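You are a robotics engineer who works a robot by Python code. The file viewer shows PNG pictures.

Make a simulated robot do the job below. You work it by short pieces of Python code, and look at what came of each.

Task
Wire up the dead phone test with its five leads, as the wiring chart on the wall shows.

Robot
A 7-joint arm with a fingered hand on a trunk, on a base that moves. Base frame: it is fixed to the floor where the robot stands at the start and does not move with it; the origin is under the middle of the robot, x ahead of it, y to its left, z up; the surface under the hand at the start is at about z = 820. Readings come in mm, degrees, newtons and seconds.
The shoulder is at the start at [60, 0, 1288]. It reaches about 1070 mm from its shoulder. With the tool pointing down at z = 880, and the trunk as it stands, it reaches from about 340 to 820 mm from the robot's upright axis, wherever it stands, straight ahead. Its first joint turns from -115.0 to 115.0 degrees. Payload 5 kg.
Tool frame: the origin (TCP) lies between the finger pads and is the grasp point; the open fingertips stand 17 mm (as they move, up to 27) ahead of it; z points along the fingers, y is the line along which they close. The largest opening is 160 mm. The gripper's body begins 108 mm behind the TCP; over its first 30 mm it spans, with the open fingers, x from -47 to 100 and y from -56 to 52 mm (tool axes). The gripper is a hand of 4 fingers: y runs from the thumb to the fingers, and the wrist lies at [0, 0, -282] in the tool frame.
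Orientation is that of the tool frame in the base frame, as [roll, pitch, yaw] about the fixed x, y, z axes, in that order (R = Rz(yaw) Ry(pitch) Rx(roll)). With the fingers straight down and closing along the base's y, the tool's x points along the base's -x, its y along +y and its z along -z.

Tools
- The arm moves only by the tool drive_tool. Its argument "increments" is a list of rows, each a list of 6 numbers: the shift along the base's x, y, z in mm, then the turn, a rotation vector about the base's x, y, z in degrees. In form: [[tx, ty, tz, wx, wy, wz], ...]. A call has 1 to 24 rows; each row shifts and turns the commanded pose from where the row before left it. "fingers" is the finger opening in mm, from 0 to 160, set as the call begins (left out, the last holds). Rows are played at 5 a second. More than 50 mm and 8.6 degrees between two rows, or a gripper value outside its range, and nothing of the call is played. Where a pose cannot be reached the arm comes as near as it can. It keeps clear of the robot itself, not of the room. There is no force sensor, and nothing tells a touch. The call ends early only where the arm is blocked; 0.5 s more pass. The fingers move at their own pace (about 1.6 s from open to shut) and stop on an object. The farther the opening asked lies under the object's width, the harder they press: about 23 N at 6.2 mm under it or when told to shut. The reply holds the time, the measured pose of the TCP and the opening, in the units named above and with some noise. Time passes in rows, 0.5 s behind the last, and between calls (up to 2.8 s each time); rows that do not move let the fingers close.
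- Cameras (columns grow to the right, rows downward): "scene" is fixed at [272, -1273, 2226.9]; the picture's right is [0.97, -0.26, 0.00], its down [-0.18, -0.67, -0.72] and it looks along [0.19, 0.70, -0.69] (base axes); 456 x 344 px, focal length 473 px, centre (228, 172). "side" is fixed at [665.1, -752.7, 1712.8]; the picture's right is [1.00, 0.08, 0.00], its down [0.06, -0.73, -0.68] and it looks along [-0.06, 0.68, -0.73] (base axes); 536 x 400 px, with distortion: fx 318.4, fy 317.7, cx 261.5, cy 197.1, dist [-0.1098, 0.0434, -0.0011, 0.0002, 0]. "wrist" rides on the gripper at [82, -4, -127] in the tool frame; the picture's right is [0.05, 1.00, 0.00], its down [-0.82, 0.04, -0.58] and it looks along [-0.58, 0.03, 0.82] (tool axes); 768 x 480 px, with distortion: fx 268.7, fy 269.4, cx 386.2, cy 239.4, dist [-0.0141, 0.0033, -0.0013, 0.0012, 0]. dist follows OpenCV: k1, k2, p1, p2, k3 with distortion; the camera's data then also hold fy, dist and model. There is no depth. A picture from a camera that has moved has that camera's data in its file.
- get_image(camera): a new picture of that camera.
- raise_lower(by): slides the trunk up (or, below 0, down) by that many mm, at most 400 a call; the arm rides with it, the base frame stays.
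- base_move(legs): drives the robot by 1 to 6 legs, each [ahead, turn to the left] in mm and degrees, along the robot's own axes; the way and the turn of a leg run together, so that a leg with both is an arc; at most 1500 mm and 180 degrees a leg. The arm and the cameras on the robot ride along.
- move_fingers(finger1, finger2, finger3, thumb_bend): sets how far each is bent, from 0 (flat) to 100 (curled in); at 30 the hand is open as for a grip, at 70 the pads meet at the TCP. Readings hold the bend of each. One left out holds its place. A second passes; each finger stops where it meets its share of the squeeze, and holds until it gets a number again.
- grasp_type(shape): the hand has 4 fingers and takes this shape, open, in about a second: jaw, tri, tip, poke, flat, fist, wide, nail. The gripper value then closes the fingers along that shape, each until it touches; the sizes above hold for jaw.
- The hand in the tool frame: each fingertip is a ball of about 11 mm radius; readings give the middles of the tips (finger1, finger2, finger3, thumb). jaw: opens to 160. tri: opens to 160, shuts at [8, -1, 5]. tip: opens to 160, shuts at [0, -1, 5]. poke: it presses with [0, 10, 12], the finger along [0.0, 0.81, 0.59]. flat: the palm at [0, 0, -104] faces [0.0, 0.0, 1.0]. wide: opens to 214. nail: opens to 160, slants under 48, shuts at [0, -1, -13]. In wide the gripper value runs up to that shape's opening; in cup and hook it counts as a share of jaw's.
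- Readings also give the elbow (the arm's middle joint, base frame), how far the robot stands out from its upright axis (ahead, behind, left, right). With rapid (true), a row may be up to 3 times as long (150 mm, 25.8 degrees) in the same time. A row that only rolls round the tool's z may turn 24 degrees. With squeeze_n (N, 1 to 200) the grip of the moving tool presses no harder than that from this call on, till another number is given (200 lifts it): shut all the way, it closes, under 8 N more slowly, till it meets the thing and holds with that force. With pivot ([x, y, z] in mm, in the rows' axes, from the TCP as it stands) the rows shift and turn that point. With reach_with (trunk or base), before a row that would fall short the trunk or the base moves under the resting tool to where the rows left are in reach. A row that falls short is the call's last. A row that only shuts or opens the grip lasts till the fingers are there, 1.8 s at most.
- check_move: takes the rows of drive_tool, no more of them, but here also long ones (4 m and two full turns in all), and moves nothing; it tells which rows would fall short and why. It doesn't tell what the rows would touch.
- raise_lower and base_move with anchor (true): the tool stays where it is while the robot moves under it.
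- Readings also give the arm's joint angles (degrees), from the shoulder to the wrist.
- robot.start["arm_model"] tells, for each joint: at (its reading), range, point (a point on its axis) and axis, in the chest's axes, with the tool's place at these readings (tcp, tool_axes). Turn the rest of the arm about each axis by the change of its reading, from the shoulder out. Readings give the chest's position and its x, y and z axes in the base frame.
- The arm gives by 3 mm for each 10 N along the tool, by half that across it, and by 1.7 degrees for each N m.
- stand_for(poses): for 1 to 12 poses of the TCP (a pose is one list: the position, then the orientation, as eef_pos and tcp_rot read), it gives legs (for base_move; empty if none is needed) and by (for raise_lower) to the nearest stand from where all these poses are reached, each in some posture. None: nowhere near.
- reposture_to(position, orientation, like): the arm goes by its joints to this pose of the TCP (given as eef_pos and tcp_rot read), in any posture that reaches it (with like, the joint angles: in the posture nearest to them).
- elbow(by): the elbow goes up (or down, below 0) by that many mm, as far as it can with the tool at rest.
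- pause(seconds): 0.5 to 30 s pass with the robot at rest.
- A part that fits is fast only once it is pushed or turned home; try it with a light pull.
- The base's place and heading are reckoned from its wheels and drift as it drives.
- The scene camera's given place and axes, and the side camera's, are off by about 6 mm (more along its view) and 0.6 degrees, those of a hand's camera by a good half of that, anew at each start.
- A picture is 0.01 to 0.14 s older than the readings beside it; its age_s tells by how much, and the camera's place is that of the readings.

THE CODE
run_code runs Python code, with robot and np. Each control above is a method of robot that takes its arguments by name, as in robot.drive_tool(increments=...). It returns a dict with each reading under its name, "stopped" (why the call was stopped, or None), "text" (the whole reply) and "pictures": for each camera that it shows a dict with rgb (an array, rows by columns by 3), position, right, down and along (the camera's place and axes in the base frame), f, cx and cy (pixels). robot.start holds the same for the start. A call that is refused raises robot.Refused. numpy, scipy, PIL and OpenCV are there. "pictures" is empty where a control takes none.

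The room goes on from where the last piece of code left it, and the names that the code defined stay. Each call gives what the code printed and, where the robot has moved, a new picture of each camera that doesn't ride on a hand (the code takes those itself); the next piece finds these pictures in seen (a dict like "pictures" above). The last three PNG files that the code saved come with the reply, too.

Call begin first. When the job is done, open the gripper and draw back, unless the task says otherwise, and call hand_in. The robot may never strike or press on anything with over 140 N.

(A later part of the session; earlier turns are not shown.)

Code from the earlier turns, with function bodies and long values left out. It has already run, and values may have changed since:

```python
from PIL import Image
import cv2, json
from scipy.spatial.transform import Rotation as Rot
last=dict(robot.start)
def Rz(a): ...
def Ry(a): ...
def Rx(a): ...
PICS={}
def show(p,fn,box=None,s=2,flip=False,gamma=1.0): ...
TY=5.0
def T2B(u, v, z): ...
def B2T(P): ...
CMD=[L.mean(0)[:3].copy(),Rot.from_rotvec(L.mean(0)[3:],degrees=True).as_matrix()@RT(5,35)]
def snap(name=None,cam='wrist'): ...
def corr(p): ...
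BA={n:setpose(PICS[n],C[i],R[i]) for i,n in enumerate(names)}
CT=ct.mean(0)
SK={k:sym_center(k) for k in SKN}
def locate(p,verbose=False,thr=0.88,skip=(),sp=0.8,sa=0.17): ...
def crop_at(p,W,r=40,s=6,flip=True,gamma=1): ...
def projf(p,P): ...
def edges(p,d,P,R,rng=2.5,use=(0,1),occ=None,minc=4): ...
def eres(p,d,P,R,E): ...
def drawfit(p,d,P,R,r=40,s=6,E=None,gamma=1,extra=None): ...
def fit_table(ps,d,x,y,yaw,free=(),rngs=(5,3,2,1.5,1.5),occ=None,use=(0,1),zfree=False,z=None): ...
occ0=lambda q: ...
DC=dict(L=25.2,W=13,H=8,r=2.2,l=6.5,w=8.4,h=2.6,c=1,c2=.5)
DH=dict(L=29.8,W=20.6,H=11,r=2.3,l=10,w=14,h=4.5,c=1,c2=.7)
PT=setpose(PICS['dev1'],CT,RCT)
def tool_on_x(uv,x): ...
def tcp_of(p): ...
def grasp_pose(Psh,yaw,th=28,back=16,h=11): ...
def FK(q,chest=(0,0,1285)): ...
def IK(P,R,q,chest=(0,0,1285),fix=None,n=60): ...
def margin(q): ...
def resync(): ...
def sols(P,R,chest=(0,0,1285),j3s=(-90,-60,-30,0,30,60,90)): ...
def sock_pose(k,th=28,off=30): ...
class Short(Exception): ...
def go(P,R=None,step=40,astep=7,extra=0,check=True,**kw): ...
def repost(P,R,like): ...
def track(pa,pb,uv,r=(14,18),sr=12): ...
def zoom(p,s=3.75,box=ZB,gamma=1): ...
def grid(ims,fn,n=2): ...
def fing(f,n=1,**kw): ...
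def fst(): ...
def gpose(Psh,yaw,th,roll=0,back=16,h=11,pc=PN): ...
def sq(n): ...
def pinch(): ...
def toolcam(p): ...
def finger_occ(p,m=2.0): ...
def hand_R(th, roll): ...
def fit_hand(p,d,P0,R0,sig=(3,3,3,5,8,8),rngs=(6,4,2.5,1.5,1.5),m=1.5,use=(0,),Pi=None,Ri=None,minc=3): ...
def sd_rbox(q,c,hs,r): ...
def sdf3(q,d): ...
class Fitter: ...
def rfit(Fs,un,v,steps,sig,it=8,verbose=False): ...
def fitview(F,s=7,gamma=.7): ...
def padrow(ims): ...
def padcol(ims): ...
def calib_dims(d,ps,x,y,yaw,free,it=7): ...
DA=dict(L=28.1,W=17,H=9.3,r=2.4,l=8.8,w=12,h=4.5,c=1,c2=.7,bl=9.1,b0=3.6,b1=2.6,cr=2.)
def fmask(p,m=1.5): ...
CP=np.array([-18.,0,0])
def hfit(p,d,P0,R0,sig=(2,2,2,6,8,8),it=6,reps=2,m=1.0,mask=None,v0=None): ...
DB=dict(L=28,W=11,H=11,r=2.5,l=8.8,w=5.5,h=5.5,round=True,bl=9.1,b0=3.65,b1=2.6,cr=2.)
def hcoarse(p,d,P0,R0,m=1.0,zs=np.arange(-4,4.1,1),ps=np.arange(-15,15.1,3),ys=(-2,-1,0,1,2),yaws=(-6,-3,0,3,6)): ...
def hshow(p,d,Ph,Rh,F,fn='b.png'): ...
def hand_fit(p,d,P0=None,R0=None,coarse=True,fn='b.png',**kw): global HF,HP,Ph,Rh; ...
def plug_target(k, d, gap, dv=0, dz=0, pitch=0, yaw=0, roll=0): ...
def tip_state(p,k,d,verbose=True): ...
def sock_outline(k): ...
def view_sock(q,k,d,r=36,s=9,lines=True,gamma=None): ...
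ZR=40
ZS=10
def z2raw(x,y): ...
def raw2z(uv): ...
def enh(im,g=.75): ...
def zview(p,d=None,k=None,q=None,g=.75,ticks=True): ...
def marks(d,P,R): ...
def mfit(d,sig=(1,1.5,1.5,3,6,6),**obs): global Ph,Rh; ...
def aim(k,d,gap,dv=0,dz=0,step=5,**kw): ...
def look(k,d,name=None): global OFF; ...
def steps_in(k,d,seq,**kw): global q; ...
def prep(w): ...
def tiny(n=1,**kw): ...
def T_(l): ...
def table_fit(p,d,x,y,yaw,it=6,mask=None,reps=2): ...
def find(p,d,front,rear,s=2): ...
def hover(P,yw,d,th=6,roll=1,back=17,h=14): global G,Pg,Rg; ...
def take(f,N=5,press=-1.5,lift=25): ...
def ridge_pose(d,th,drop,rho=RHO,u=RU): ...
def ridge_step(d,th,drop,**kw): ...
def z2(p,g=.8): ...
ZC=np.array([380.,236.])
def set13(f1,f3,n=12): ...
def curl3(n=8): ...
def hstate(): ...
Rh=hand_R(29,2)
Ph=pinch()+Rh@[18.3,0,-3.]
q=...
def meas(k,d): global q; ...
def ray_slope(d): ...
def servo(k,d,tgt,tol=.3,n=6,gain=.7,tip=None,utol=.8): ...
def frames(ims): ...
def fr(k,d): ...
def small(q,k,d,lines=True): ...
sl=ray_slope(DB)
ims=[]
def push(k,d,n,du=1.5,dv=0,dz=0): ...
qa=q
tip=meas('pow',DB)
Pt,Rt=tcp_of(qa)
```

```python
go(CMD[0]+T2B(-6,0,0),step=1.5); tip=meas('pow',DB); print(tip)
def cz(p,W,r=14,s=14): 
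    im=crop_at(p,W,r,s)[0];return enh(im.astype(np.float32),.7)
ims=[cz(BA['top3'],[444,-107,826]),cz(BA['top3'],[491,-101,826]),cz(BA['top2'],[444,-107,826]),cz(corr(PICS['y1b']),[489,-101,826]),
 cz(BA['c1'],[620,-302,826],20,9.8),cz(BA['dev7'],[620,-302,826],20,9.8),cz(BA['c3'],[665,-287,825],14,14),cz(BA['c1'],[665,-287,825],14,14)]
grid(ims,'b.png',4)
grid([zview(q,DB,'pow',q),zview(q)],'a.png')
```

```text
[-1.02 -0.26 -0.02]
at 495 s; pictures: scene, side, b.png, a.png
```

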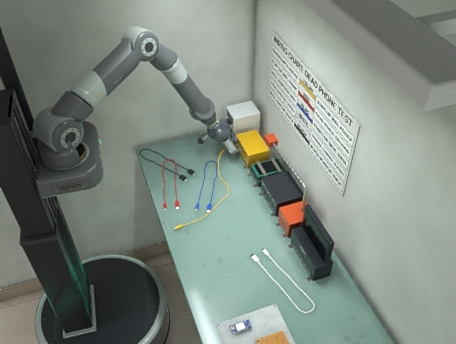

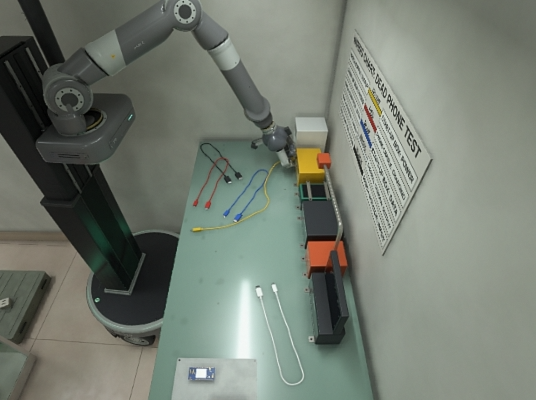

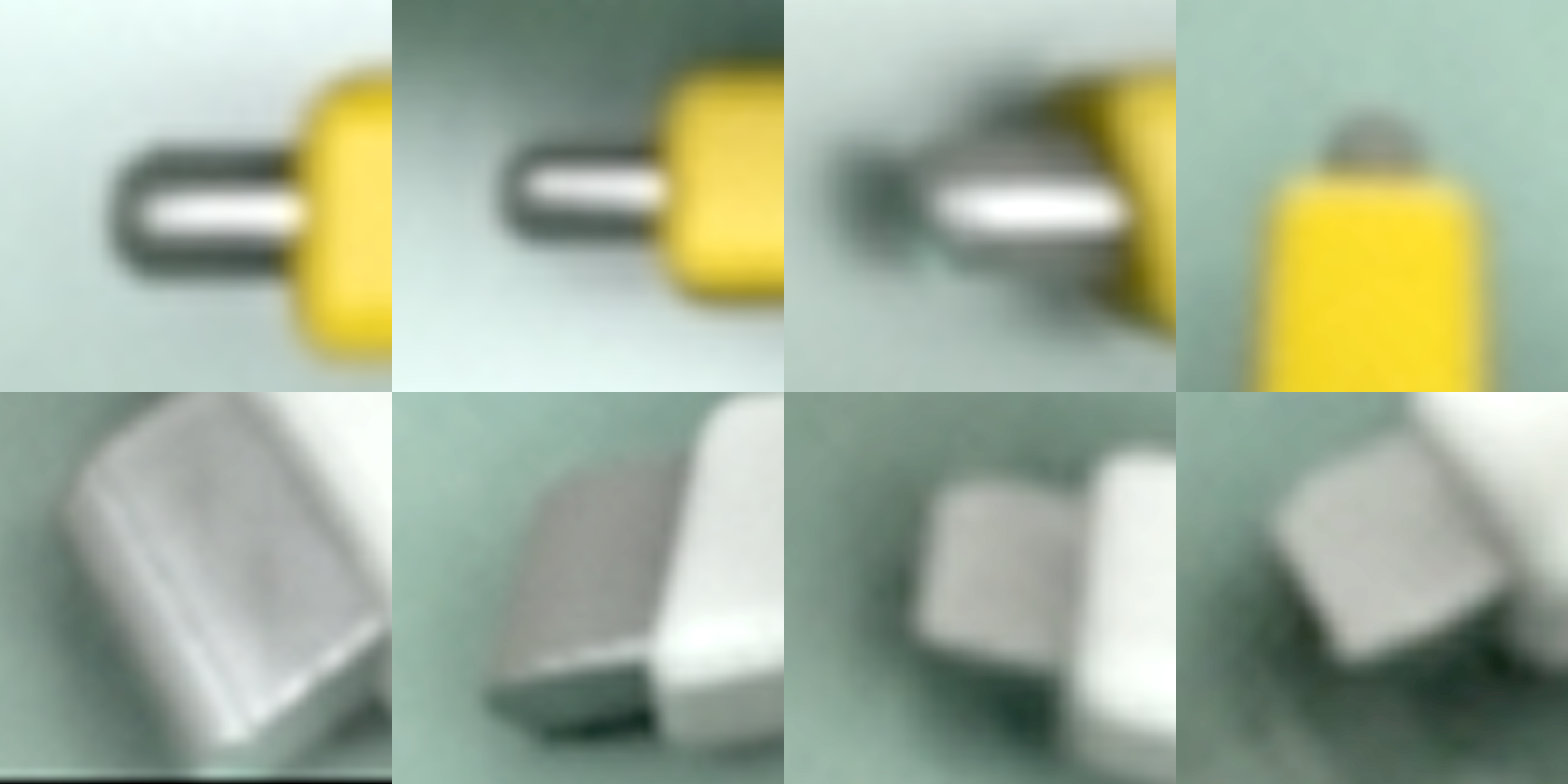

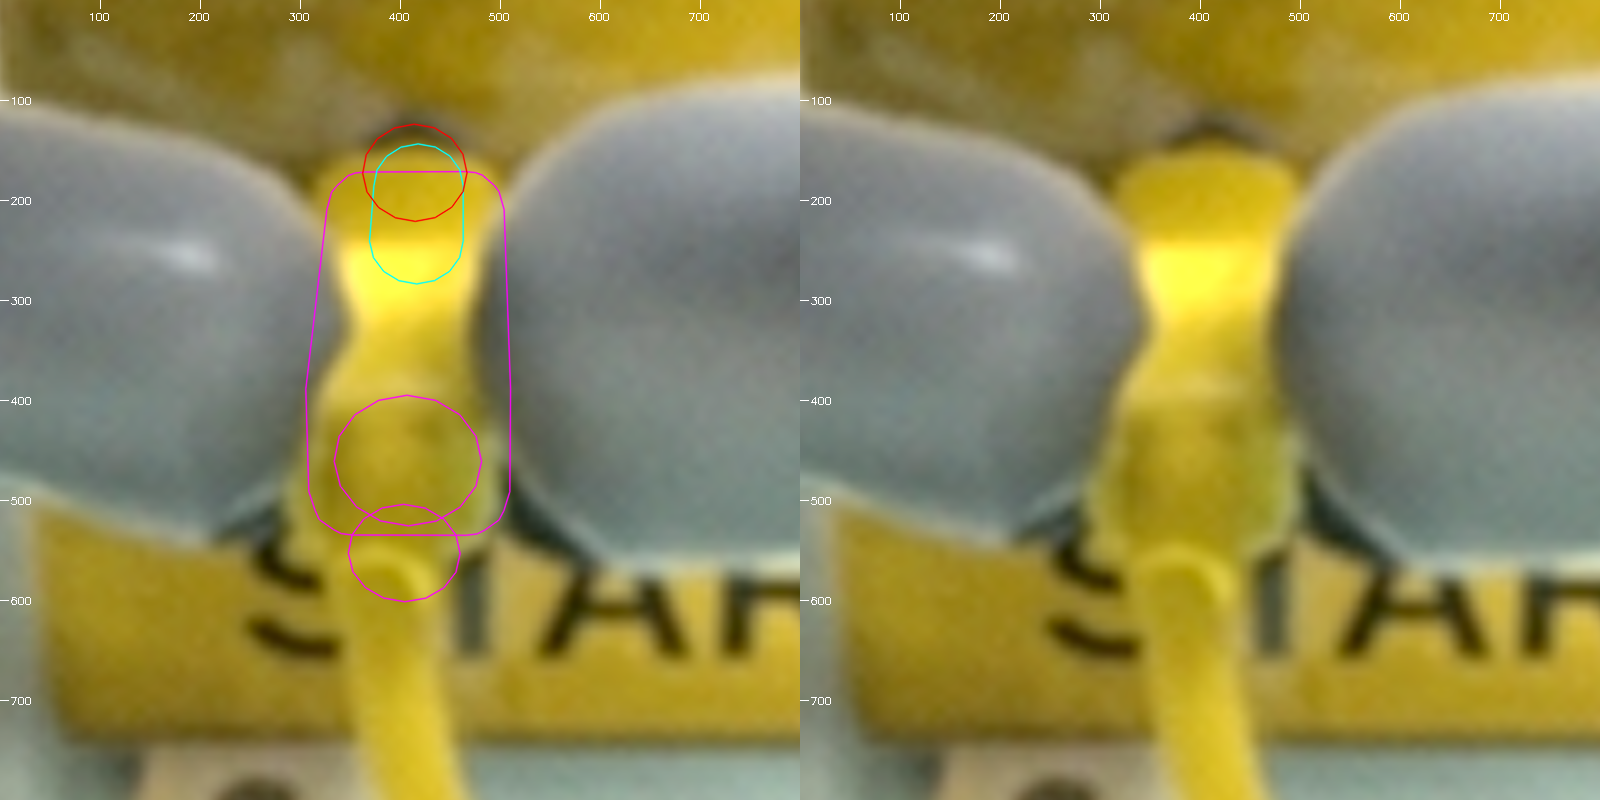

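```python
a=zview(q)
go(CMD[0]+T2B(-7,0,3),step=1.5); tip=meas('pow',DB); print(tip,B2T(tcp_of(q)[0]-CMD[0]))
grid([a,zview(q,None,'pow',q)],'a.png'); fst()
```

```text
[-9.78  0.41  3.3 ] [-0.27  1.48  1.59]
  z [692.9, 257.5, 859.6] w 111.3 [16.0, 73.0, 100.0, 62.0] [[29.6, 107.0, -1.6], [-0.2, 13.1, -10.9], [-29.8, -26.5, -53.5], [0.0, -15.2, -13.2]]
at 497 s; pictures: scene, side, a.png
```

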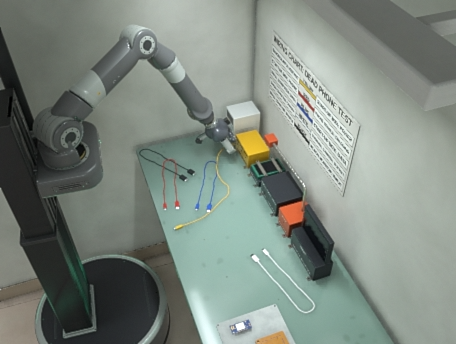

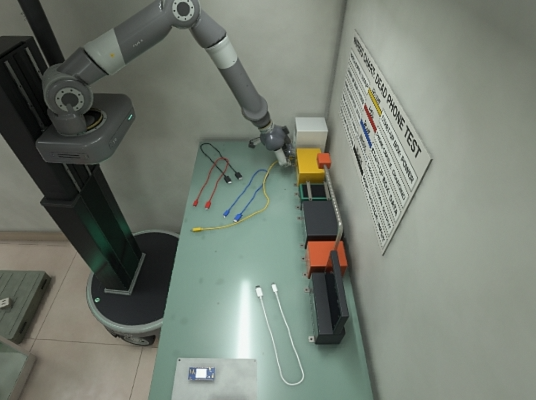

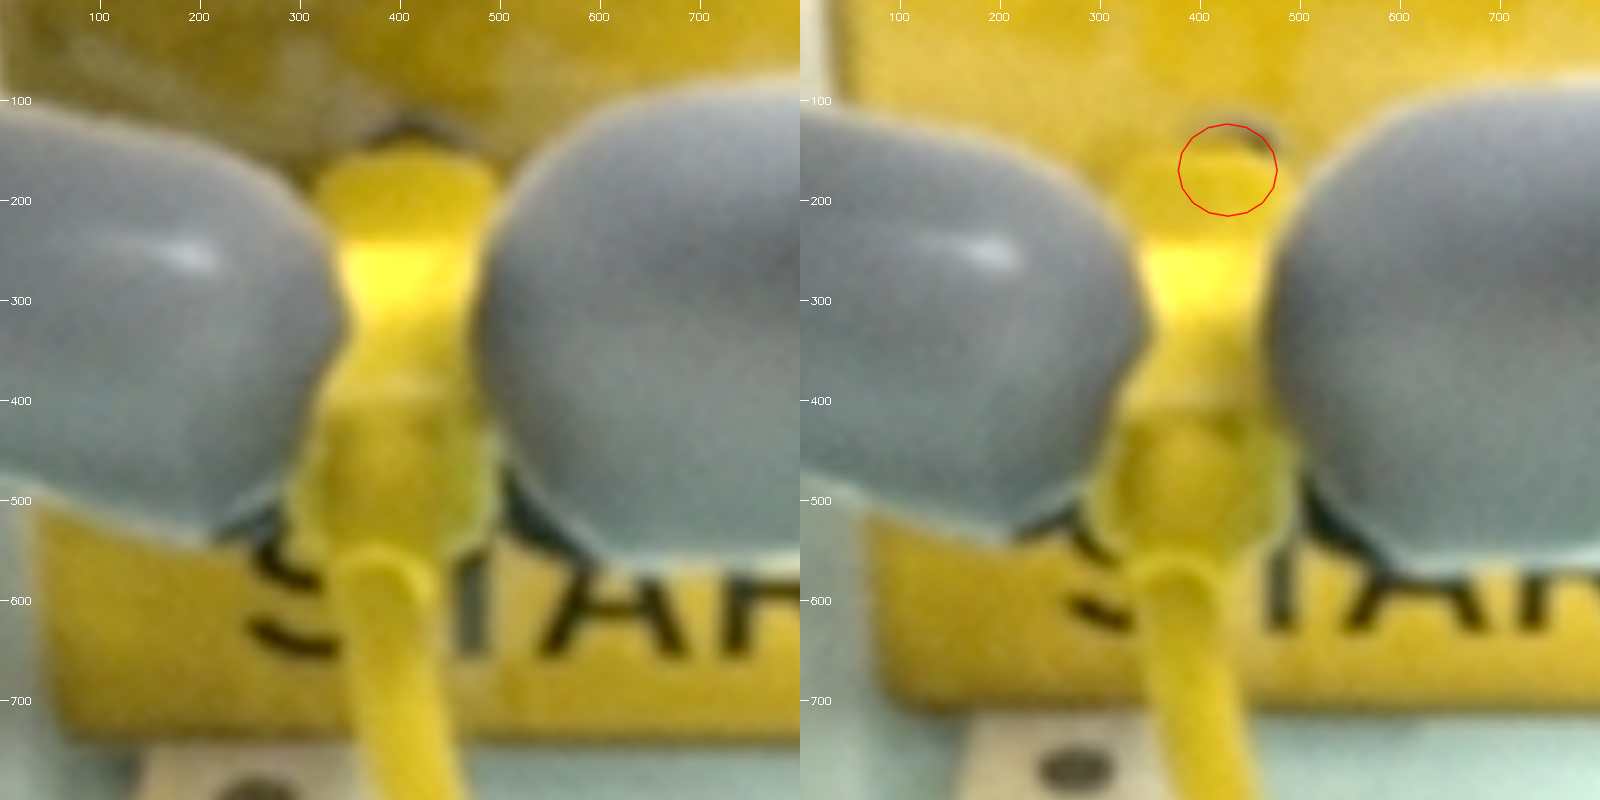

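```python
mfit(DB,sig=(.7,2,1,3,8,8),tx=410,ty=123,fy=153,rl=285,rr=495,rt=397,rb=560,by=553,bx=376,slope=0); hstate()
OFF=tcp_of(q)[0]-CMD[0]; sl=ray_slope(DB)
aim('pow',DB,7,dz=7*-sl); ims=[]
for u in (-5,-3,-1.5,0):
    tip=servo('pow',DB,[u,0,sl*min(u+1,0)],n=3); ims.append(fr('pow',DB)); print('   dev',B2T(tcp_of(q)[0]-CMD[0]))
frames(ims)
```

```text
mfit [-0.81  0.86 -0.2  -0.54 -4.94 -1.05] {'tx': 0.3, 'ty': -4.9, 'fy': 6.5, 'rl': 2.0, 'rr': -4.9, 'rt': 5.7, 'rb': -6.2, 'by': -4.5, 'bx': 2.2, 'slope': 0.0}
shoulder rel pinch [17.11  0.75 -0.96] hand tilt,roll,yaw rel plug [23.79  3.21  0.77]
servo [-5.    0.    1.98] -> [-5.53  0.45  1.4 ] 3 n 9
   dev [-0.19  1.7   1.83]
servo [-3.    0.    0.99] -> [-3.21 -0.25  1.05] 1 n 9
   dev [-0.4   1.45  1.88]
servo [-1.5   0.    0.25] -> [-2.33 -0.31  0.1 ] 3 n 8
   dev [-2.48  1.1   1.03]
go err [-7.35  1.39  0.34] [ 0.3  -0.42 -0.34]
go err [-8.89  1.36 -0.42] [ 0.12 -0.44 -0.52]
servo [ 0.  0. -0.] -> [-1.5   0.17 -0.72] 3 n 8
   dev [-7.91  1.21 -0.05]
at 506 s; pictures: scene, side, a.png
```

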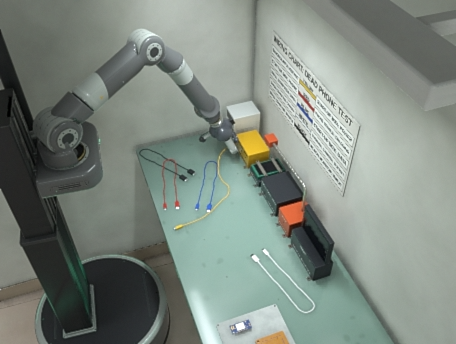

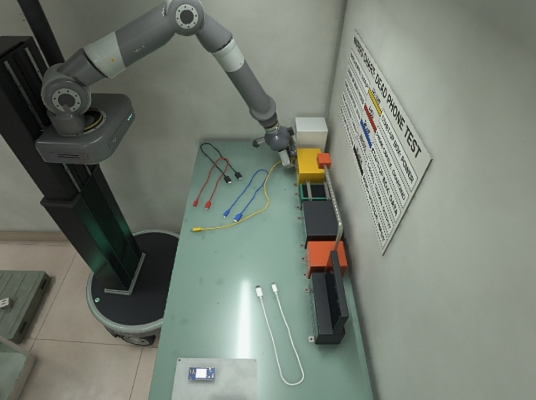

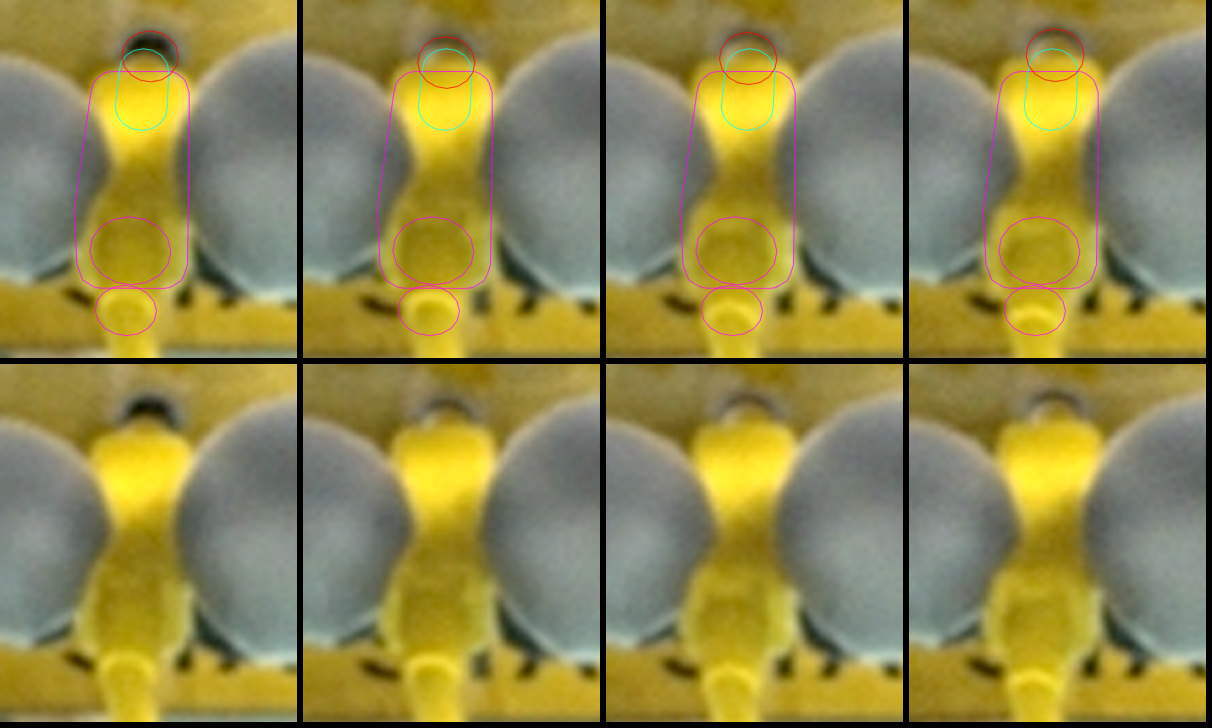

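```python
qb=q
go(CMD[0]+T2B(-8.5,0,-0.5),step=2); tip=meas('pow',DB); print(tip,B2T(tcp_of(q)[0]-CMD[0]))
for x in (qa,qb):
    Pt,Rt=tcp_of(x); print([B2T(Pt+Rt@np.array(c,float)) for c in ([-30,-4.6,-38.6],[-30,35.5,-48.7])],x['rd']['fingertips'][2])
show(qb,'b.png',box=(234,170,534,390),s=5,flip=True,gamma=.7)
grid([zview(qb,None,'pow',qb),zview(q,DB,'pow',q)],'a.png')
```

```text
[-2.02  0.15  0.51] [0.01 1.14 1.81]
[array([734.25, 189.62, 905.9 ]), array([729.4 , 229.29, 916.51])] [-30.0, -26.3, -53.9]
[array([733.46, 188.36, 902.8 ]), array([728.96, 227.79, 914.41])] [-30.4, -24.9, -53.6]
at 508 s; pictures: scene, side, b.png, a.png
```

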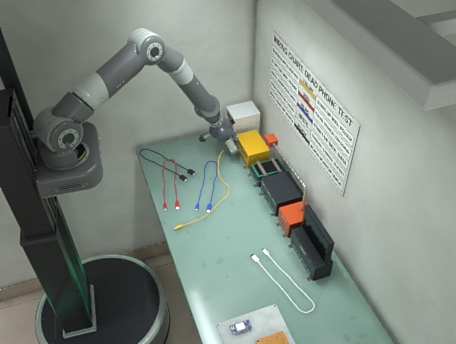

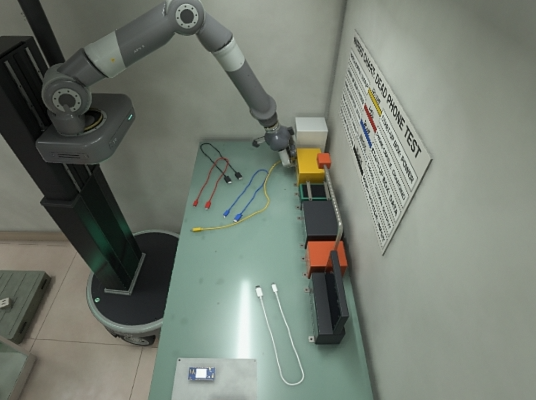

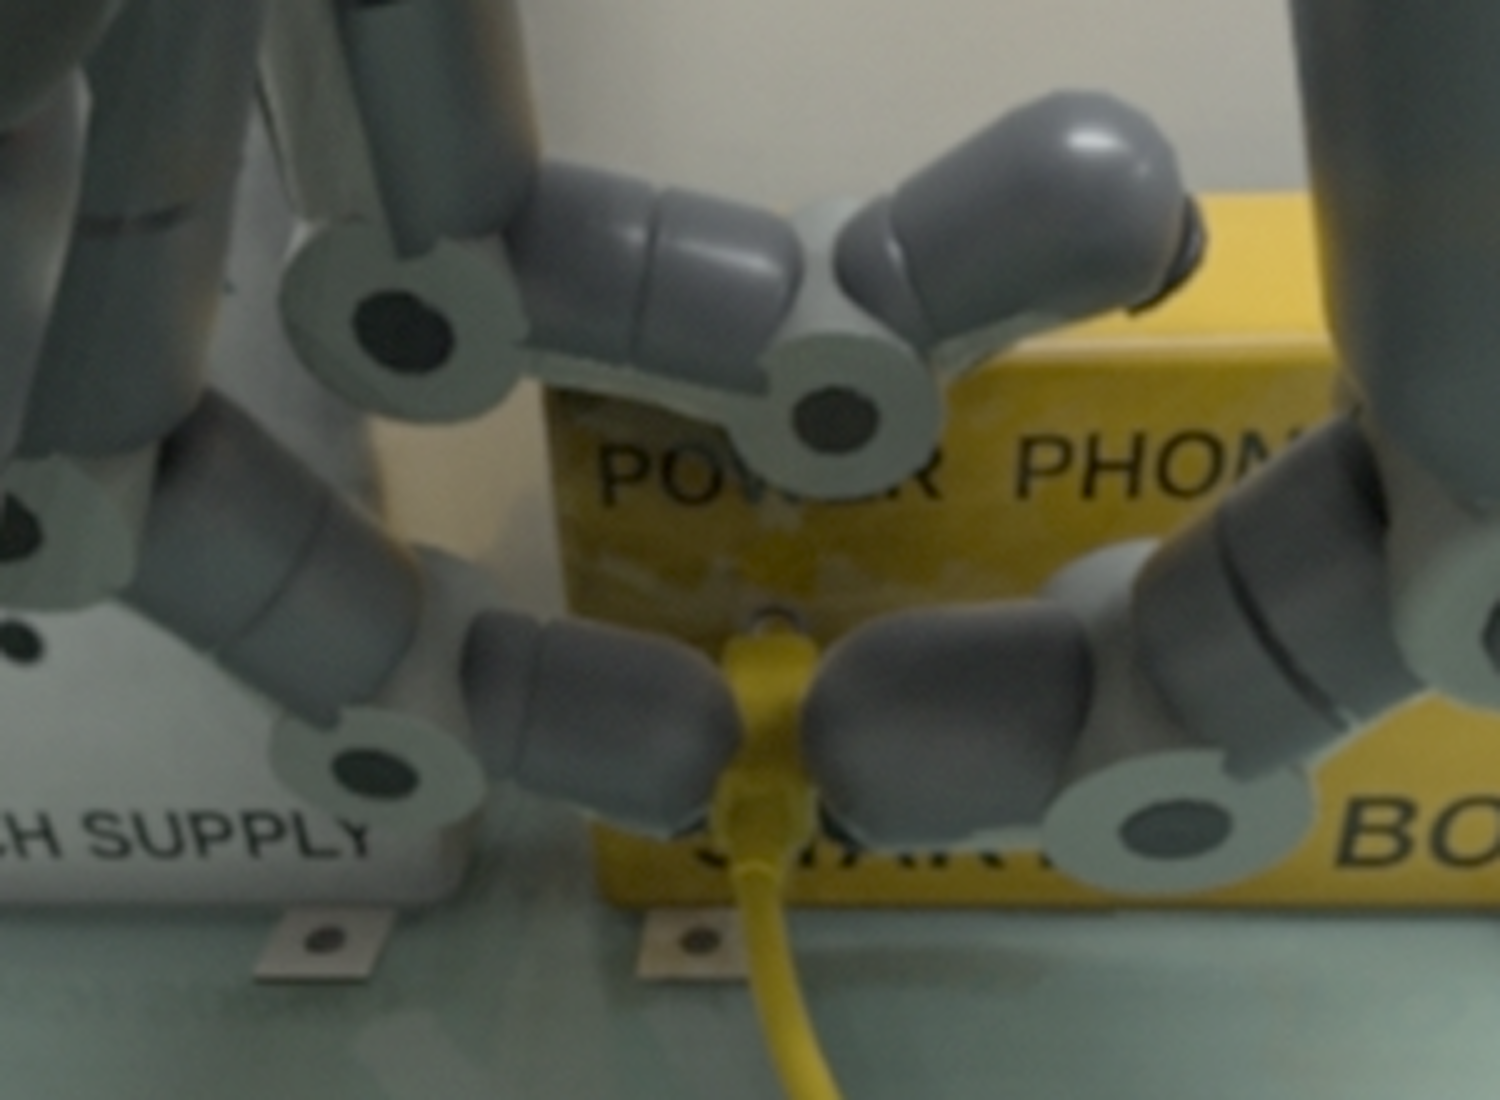

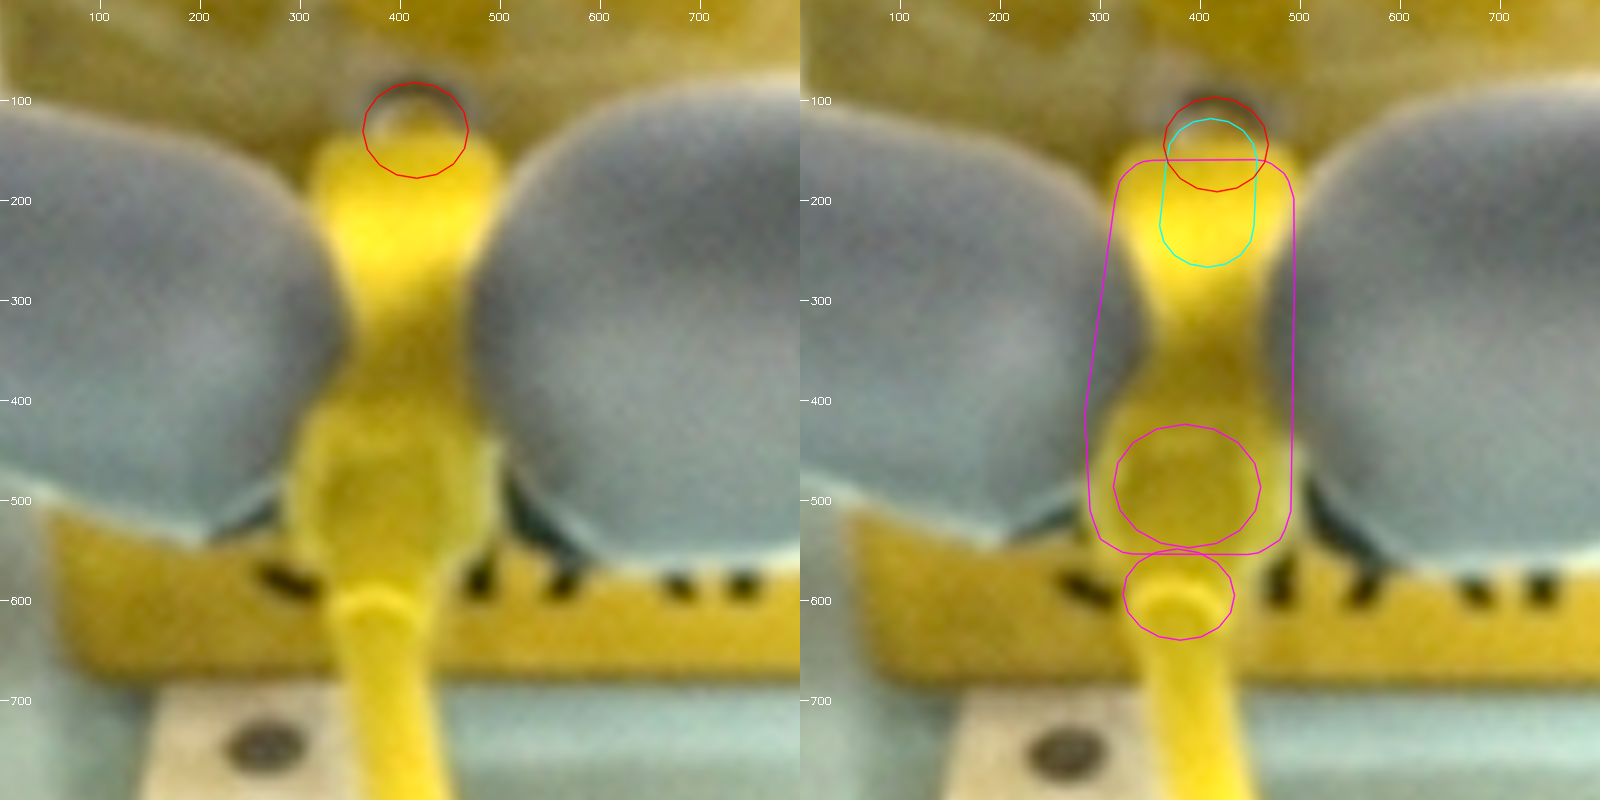

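```python
PCH=None
def pstate(k,verbose=True,pre=''):
    global q
    p=snap();q=locate(p,skip=(k,),thr=.85);Pt,Rt=tcp_of(q)
    b=B2T(Pt+Rt@PCH)-SK[k];dip=B2T(Pt+Rt@[-30,-4.6,-38.6]);top=971 if k=='sup' else 901.2
    cl=np.hypot(max(745.3-dip[0],0),max(dip[2]-top,0))-12
    if verbose: print(pre,'pinch',b,'dev',B2T(Pt-CMD[0]),'f3 clear',round(cl,1),'n',q['nloc'],last['fingertips'][1],last['fingertips'][3])
    return b
def pmove(d3=(0,0,0),dth=0,dyaw=0,droll=0,step=1.):
    B=CMD[0]+CMD[1]@PCH+T2B(*d3);R=Rz(TY+dyaw)@Rx(droll)@Ry(-dth)@Rz(-TY)@CMD[1]
    go(B-R@PCH,R,step=step,astep=1.2,check=False)
def frs(k): return cv2.resize(zview(q,None,k,q,ticks=False)[30:680,150:690],None,fx=.55,fy=.55,interpolation=cv2.INTER_AREA)
PCH=pinch();PCH[1]=(Ph+Rh@CP)[1]
b=pstate('pow');ims=[frs('pow')]
for i in range(4):
    pmove((.7,0,np.clip(2.6-b[2],-.7,.7)),dth=4);b=pstate('pow');ims.append(frs('pow'))
grid(ims,'a.png',5)
```

```text
pinch [-29.29   0.15   1.64] dev [0.01 1.15 1.81] f3 clear 0.5 n 9 [-0.2, 13.1, -10.9] [0.9, -14.7, -13.9]
 pinch [-29.22   0.52   2.66] dev [-0.65  1.47  2.1 ] f3 clear 3.3 n 10 [-0.2, 13.1, -10.9] [0.9, -14.7, -13.9]
 pinch [-28.69   0.24   2.49] dev [-0.85  1.22  1.97] f3 clear 5.4 n 11 [-0.2, 13.1, -10.9] [0.9, -14.7, -13.9]
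 pinch [-27.31   0.35   3.04] dev [-0.18  1.36  2.4 ] f3 clear 7.0 n 13 [-0.2, 13.1, -10.9] [0.3, -15.8, -13.9]
 pinch [-26.28   0.22   2.04] dev [0.15 1.18 1.84] f3 clear 8.5 n 13 [0.1, 13.2, -11.9] [0.3, -15.8, -13.9]
at 512 s; pictures: scene, side, a.png
```

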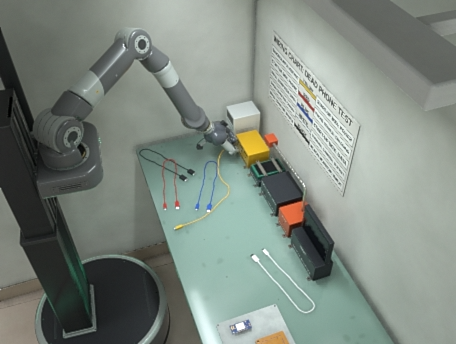

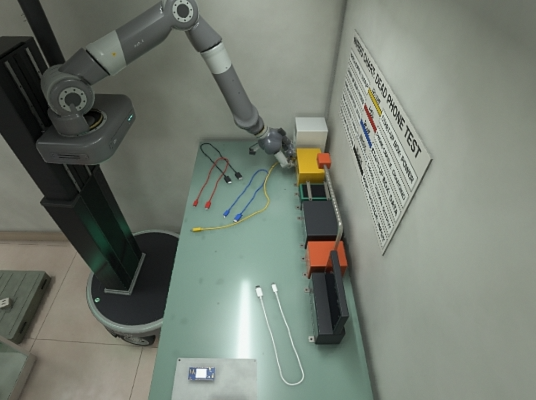

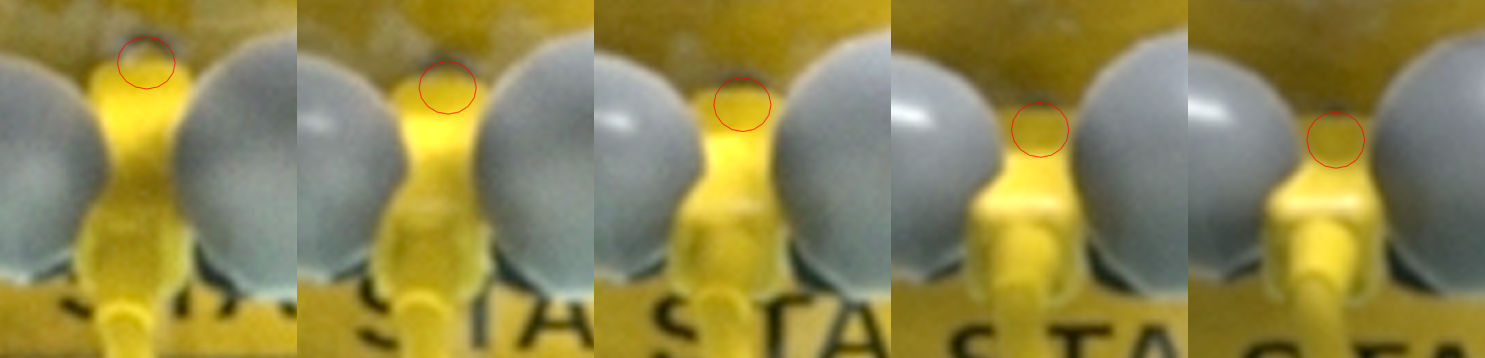

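```python
def ppush(k,n,du=1.2,zt=2.6,vt=.2,dth=0,maxdev=4.5):
    global b
    ims=[]
    for i in range(n):
        pmove((du,np.clip(.6*(vt-b[1]),-.5,.5),np.clip(.7*(zt-b[2]),-.7,.7)),dth=dth);b=pstate(k);ims.append(frs(k))
        if B2T(tcp_of(q)[0]-CMD[0])[0]<-maxdev: break
    grid(ims,'a.png',min(5,len(ims)))
ppush('pow',5,dth=.6)
```

```text
pinch [-26.37  -0.05   2.1 ] dev [-1.14  0.97  1.49] f3 clear 8.9 n 13 [-0.5, 13.7, -11.1] [-0.3, -14.7, -13.7]
 pinch [-25.53   0.05   1.97] dev [-1.51  0.89  1.01] f3 clear 8.5 n 13 [0.1, 12.7, -12.4] [-0.3, -14.7, -13.7]
 pinch [-24.02   0.45   2.9 ] dev [-1.17  1.19  1.52] f3 clear 7.9 n 12 [0.1, 12.7, -12.4] [-0.6, -16.0, -14.5]
go err [-3.35  2.17  1.84] [-0.07  0.15  0.04]
 pinch [-23.79   0.36   2.6 ] dev [-2.16  1.21  1.41] f3 clear 7.9 n 13 [0.1, 12.7, -12.4] [-0.2, -14.9, -14.3]
 pinch [-21.57  -0.24   3.28] dev [-1.14  0.76  2.1 ] f3 clear 6.6 n 12 [0.6, 13.0, -10.9] [-0.2, -14.9, -14.3]
at 516 s; pictures: scene, side, a.png
```

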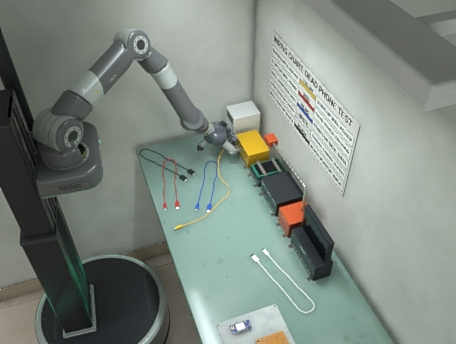

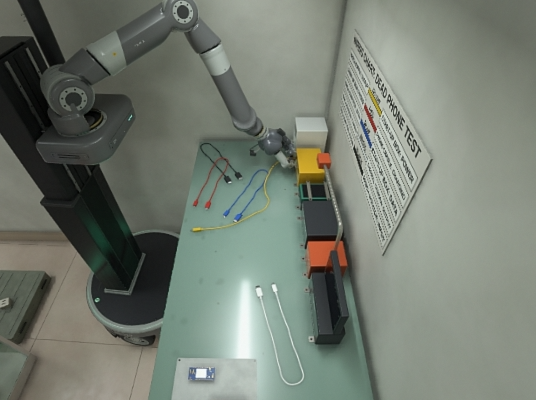

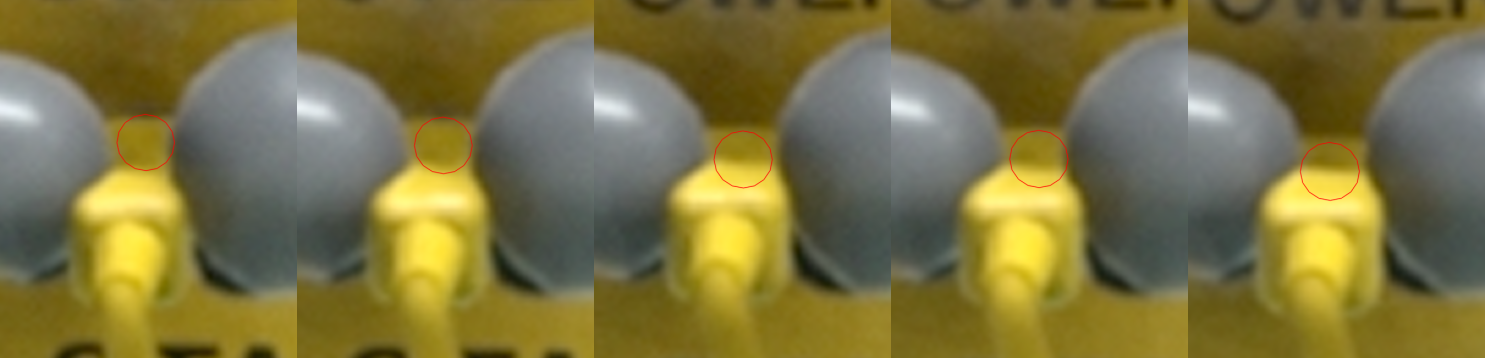

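```python
import inspect
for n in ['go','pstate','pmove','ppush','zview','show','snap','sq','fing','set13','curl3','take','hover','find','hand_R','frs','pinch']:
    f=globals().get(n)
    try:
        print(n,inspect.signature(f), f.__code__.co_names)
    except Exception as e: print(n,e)
pstate('pow')
p=snap('w0','wrist')
show(p,'w.png',None,2,True)
p2=robot.get_image(camera='side')
```

```text
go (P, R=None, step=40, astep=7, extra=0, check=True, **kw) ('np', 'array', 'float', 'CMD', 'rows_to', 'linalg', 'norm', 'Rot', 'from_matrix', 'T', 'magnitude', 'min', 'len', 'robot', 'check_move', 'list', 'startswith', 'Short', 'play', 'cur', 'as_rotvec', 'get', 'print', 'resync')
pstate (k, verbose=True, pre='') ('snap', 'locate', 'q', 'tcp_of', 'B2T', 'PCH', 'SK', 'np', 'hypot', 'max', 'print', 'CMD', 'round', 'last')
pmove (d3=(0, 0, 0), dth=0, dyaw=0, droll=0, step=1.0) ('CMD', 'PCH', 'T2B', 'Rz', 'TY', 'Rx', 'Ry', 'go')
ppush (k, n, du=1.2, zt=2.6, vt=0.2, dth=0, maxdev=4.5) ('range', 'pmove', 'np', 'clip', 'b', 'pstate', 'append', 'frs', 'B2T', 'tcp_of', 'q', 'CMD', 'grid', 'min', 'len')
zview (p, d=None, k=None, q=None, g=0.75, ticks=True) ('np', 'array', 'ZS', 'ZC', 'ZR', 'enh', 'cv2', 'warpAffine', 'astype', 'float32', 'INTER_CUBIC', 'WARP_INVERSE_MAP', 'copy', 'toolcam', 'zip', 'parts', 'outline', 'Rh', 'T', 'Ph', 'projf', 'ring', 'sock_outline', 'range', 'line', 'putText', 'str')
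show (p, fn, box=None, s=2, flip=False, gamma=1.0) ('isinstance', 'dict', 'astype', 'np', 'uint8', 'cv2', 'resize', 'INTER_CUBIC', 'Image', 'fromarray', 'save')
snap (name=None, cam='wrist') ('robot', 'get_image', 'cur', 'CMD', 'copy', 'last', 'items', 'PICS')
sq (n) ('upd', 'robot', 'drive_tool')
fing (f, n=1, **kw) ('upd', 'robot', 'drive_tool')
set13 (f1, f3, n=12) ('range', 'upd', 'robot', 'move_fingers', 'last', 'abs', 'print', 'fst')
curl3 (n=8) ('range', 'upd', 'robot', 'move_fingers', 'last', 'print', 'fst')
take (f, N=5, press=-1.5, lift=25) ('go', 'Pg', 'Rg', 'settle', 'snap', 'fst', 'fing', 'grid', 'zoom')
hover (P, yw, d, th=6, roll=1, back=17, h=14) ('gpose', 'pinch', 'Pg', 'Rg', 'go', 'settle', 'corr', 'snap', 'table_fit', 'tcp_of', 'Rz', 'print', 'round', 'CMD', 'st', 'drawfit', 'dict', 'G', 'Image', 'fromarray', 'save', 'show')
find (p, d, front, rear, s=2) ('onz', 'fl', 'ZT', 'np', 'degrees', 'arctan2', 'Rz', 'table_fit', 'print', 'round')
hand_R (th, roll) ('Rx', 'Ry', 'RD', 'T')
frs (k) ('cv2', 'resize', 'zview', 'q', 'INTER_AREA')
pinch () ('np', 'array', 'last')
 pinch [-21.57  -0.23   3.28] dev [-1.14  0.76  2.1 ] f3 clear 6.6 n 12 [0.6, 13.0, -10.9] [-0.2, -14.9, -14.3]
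at 516 s; pictures: w.png
```

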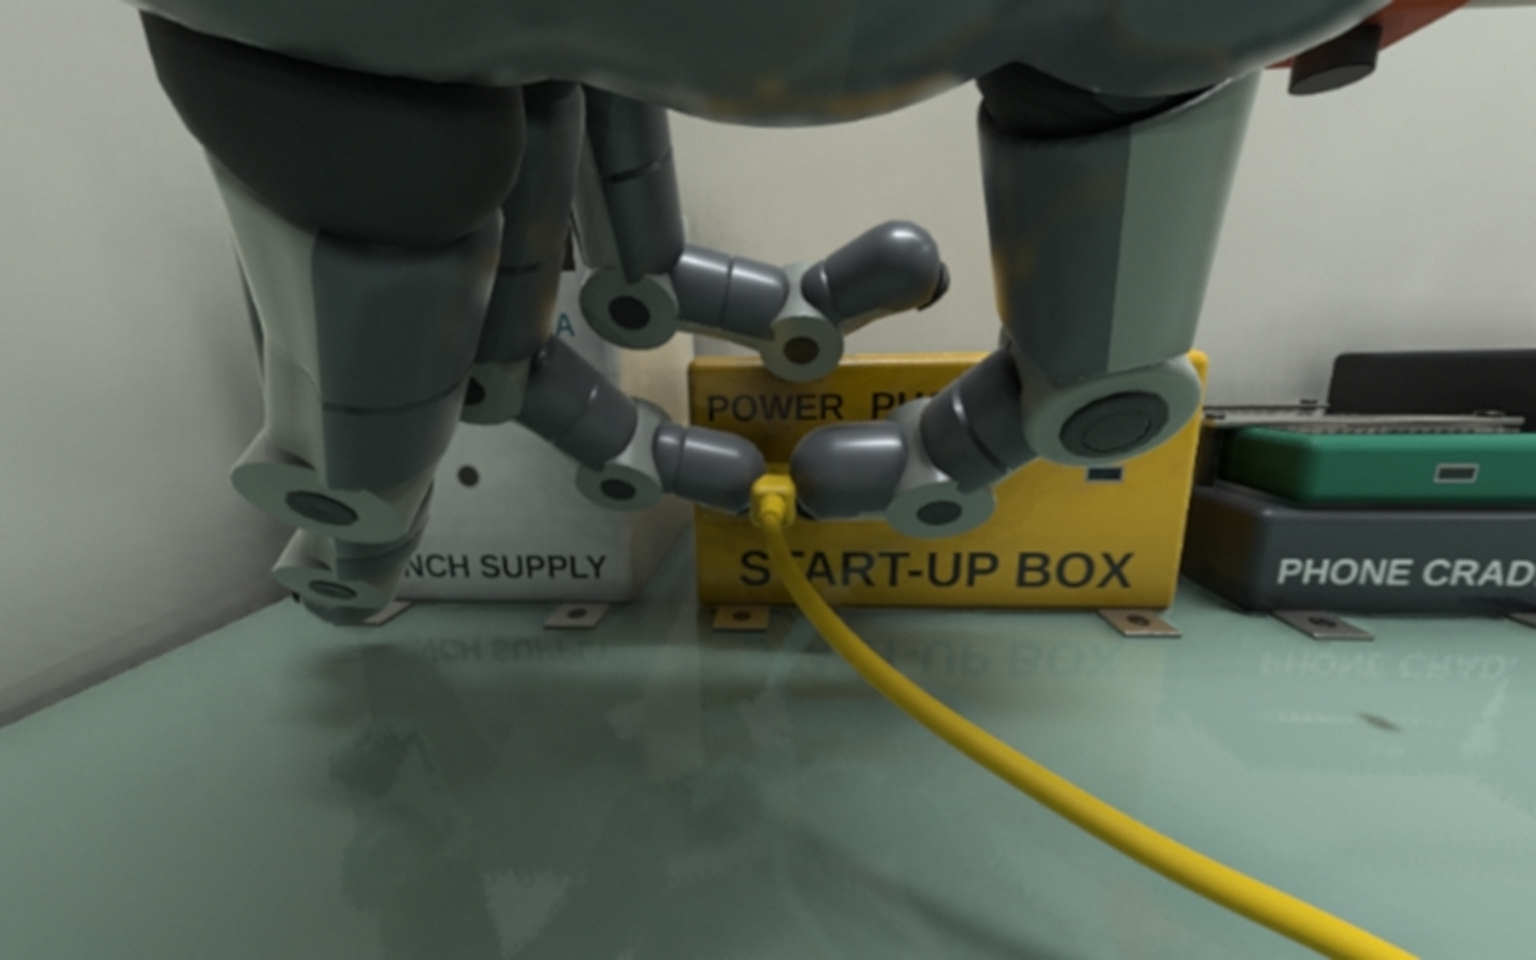

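```python
im=zview(q)
Image.fromarray(im).save('z.png')
ps=snap('s0','side'); show(ps,'s.png',None,2.5)
print(last.keys())
print({k:v for k,v in last.items() if k not in('text','pictures')})
print(PCH, ZC, ZS, ZR)
print(DB,DA,DC,DH)
```

```text
dict_keys(['stopped', 'text', 't', 'eef_pos', 'tcp_rot', 'width', 'shape', 'bend', 'fingertips', 'joint angles', 'elbow', "joints allow a turn about the tool's z of", 'trunk travel left (down, up)', 'robot x, y, heading', 'stands out', 'chest position', 'chest axes', 'pictures'])
{'stopped': None, 't': 516.4, 'eef_pos': [711.6, 258.0, 859.6], 'tcp_rot': [176.0, 42.6, -176.0], 'width': 111.6, 'shape': 'fingers', 'bend': [16.0, 73.0, 100.0, 62.0], 'fingertips': [[29.6, 107.0, -1.6], [0.6, 13.0, -10.9], [-29.9, -24.5, -52.7], [-0.2, -14.9, -14.3]], 'joint angles': [-42.9, 65.2, -20.4, 100.4, 11.5, -26.0, -53.5], 'elbow': [337.7, 239.0, 1415.0], "joints allow a turn about the tool's z of": [330.0, -180.0], 'trunk travel left (down, up)': [-897.0, 93.0], 'robot x, y, heading': [-1.2, 4.2, 0.0], 'stands out': [729.0, 302.0, 378.0, 345.0], 'chest position': [-0.5, -0.5, 1286.5], 'chest axes': [[1.0, 0.0, 0.0002], [0.0, 1.0, -0.0001], [-0.0002, 0.0001, 1.0]]}
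[  0.35   0.65 -12.4 ] [380. 236.] 10 40
{'L': 27.5, 'W': 10.2, 'H': 10.2, 'r': 2.2, 'l': 9.6, 'w': 5.5, 'h': 5.5, 'round': True, 'bl': 9.1, 'b0': 3.65, 'b1': 2.6, 'cr': 2.0} {'L': 28.1, 'W': 17, 'H': 9.3, 'r': 2.4, 'l': 8.8, 'w': 12, 'h': 4.5, 'c': 1, 'c2': 0.7, 'bl': 9.1, 'b0': 3.6, 'b1': 2.6, 'cr': 2.0} {'L': 25.2, 'W': 13, 'H': 8, 'r': 2.2, 'l': 6.5, 'w': 8.4, 'h': 2.6, 'c': 1, 'c2': 0.5} {'L': 29.8, 'W': 20.6, 'H': 11, 'r': 2.3, 'l': 10, 'w': 14, 'h': 4.5, 'c': 1, 'c2': 0.7}
at 516 s; pictures: z.png, s.png
```

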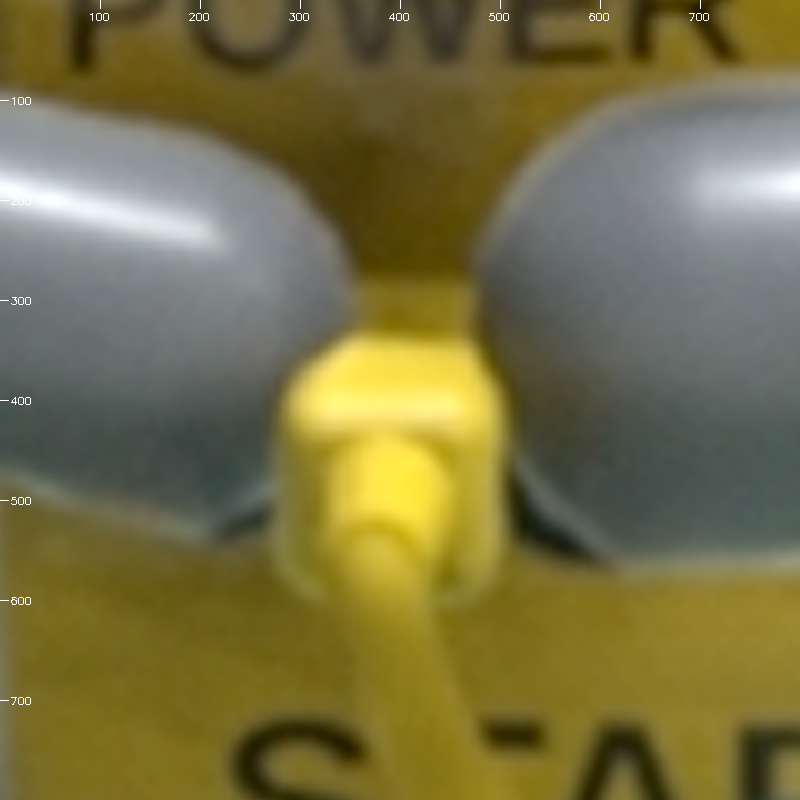

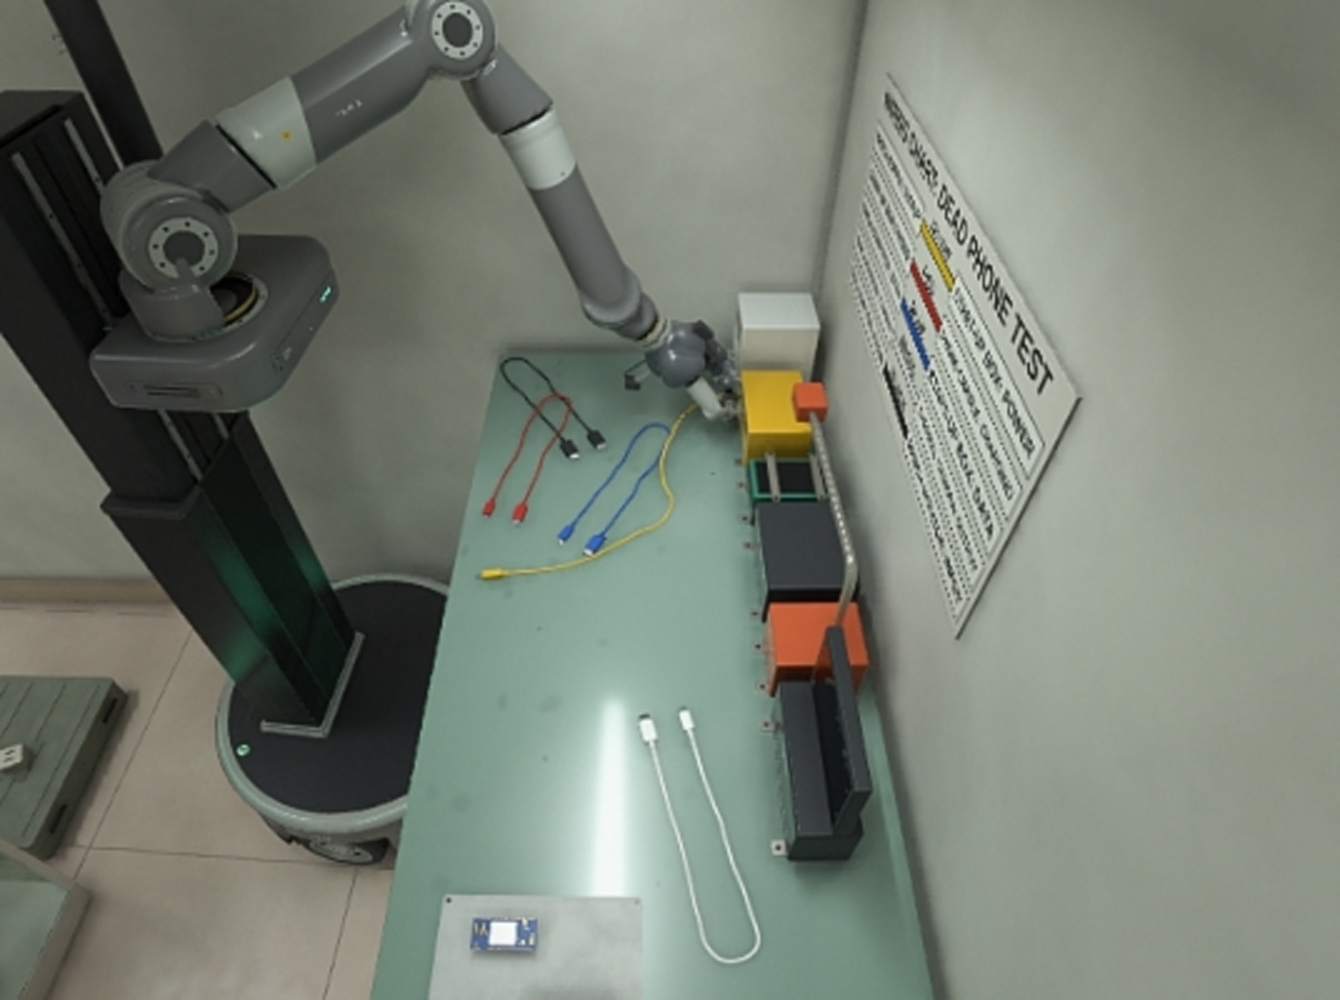

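```python
ppush('pow',4,du=1.2,zt=2.8,vt=0.0,dth=1.5,maxdev=4.5)
```

```text
pinch [-20.1    0.15   2.57] dev [-0.83  0.97  1.76] f3 clear 6.1 n 11 [0.2, 13.0, -12.4] [0.7, -14.7, -14.3]
 pinch [-19.62  -0.26   2.68] dev [-1.54  0.71  1.73] f3 clear 6.7 n 11 [0.2, 13.0, -12.4] [0.5, -14.5, -14.6]
 pinch [-18.16  -0.07   3.06] dev [-1.28  0.75  2.01] f3 clear 6.5 n 11 [0.2, 13.0, -12.4] [-0.1, -16.6, -13.4]
 pinch [-17.05  -0.24   2.85] dev [-1.4   0.53  1.95] f3 clear 6.2 n 10 [0.2, 13.0, -12.4] [0.3, -15.3, -15.0]
at 520 s; pictures: scene, side, a.png
```

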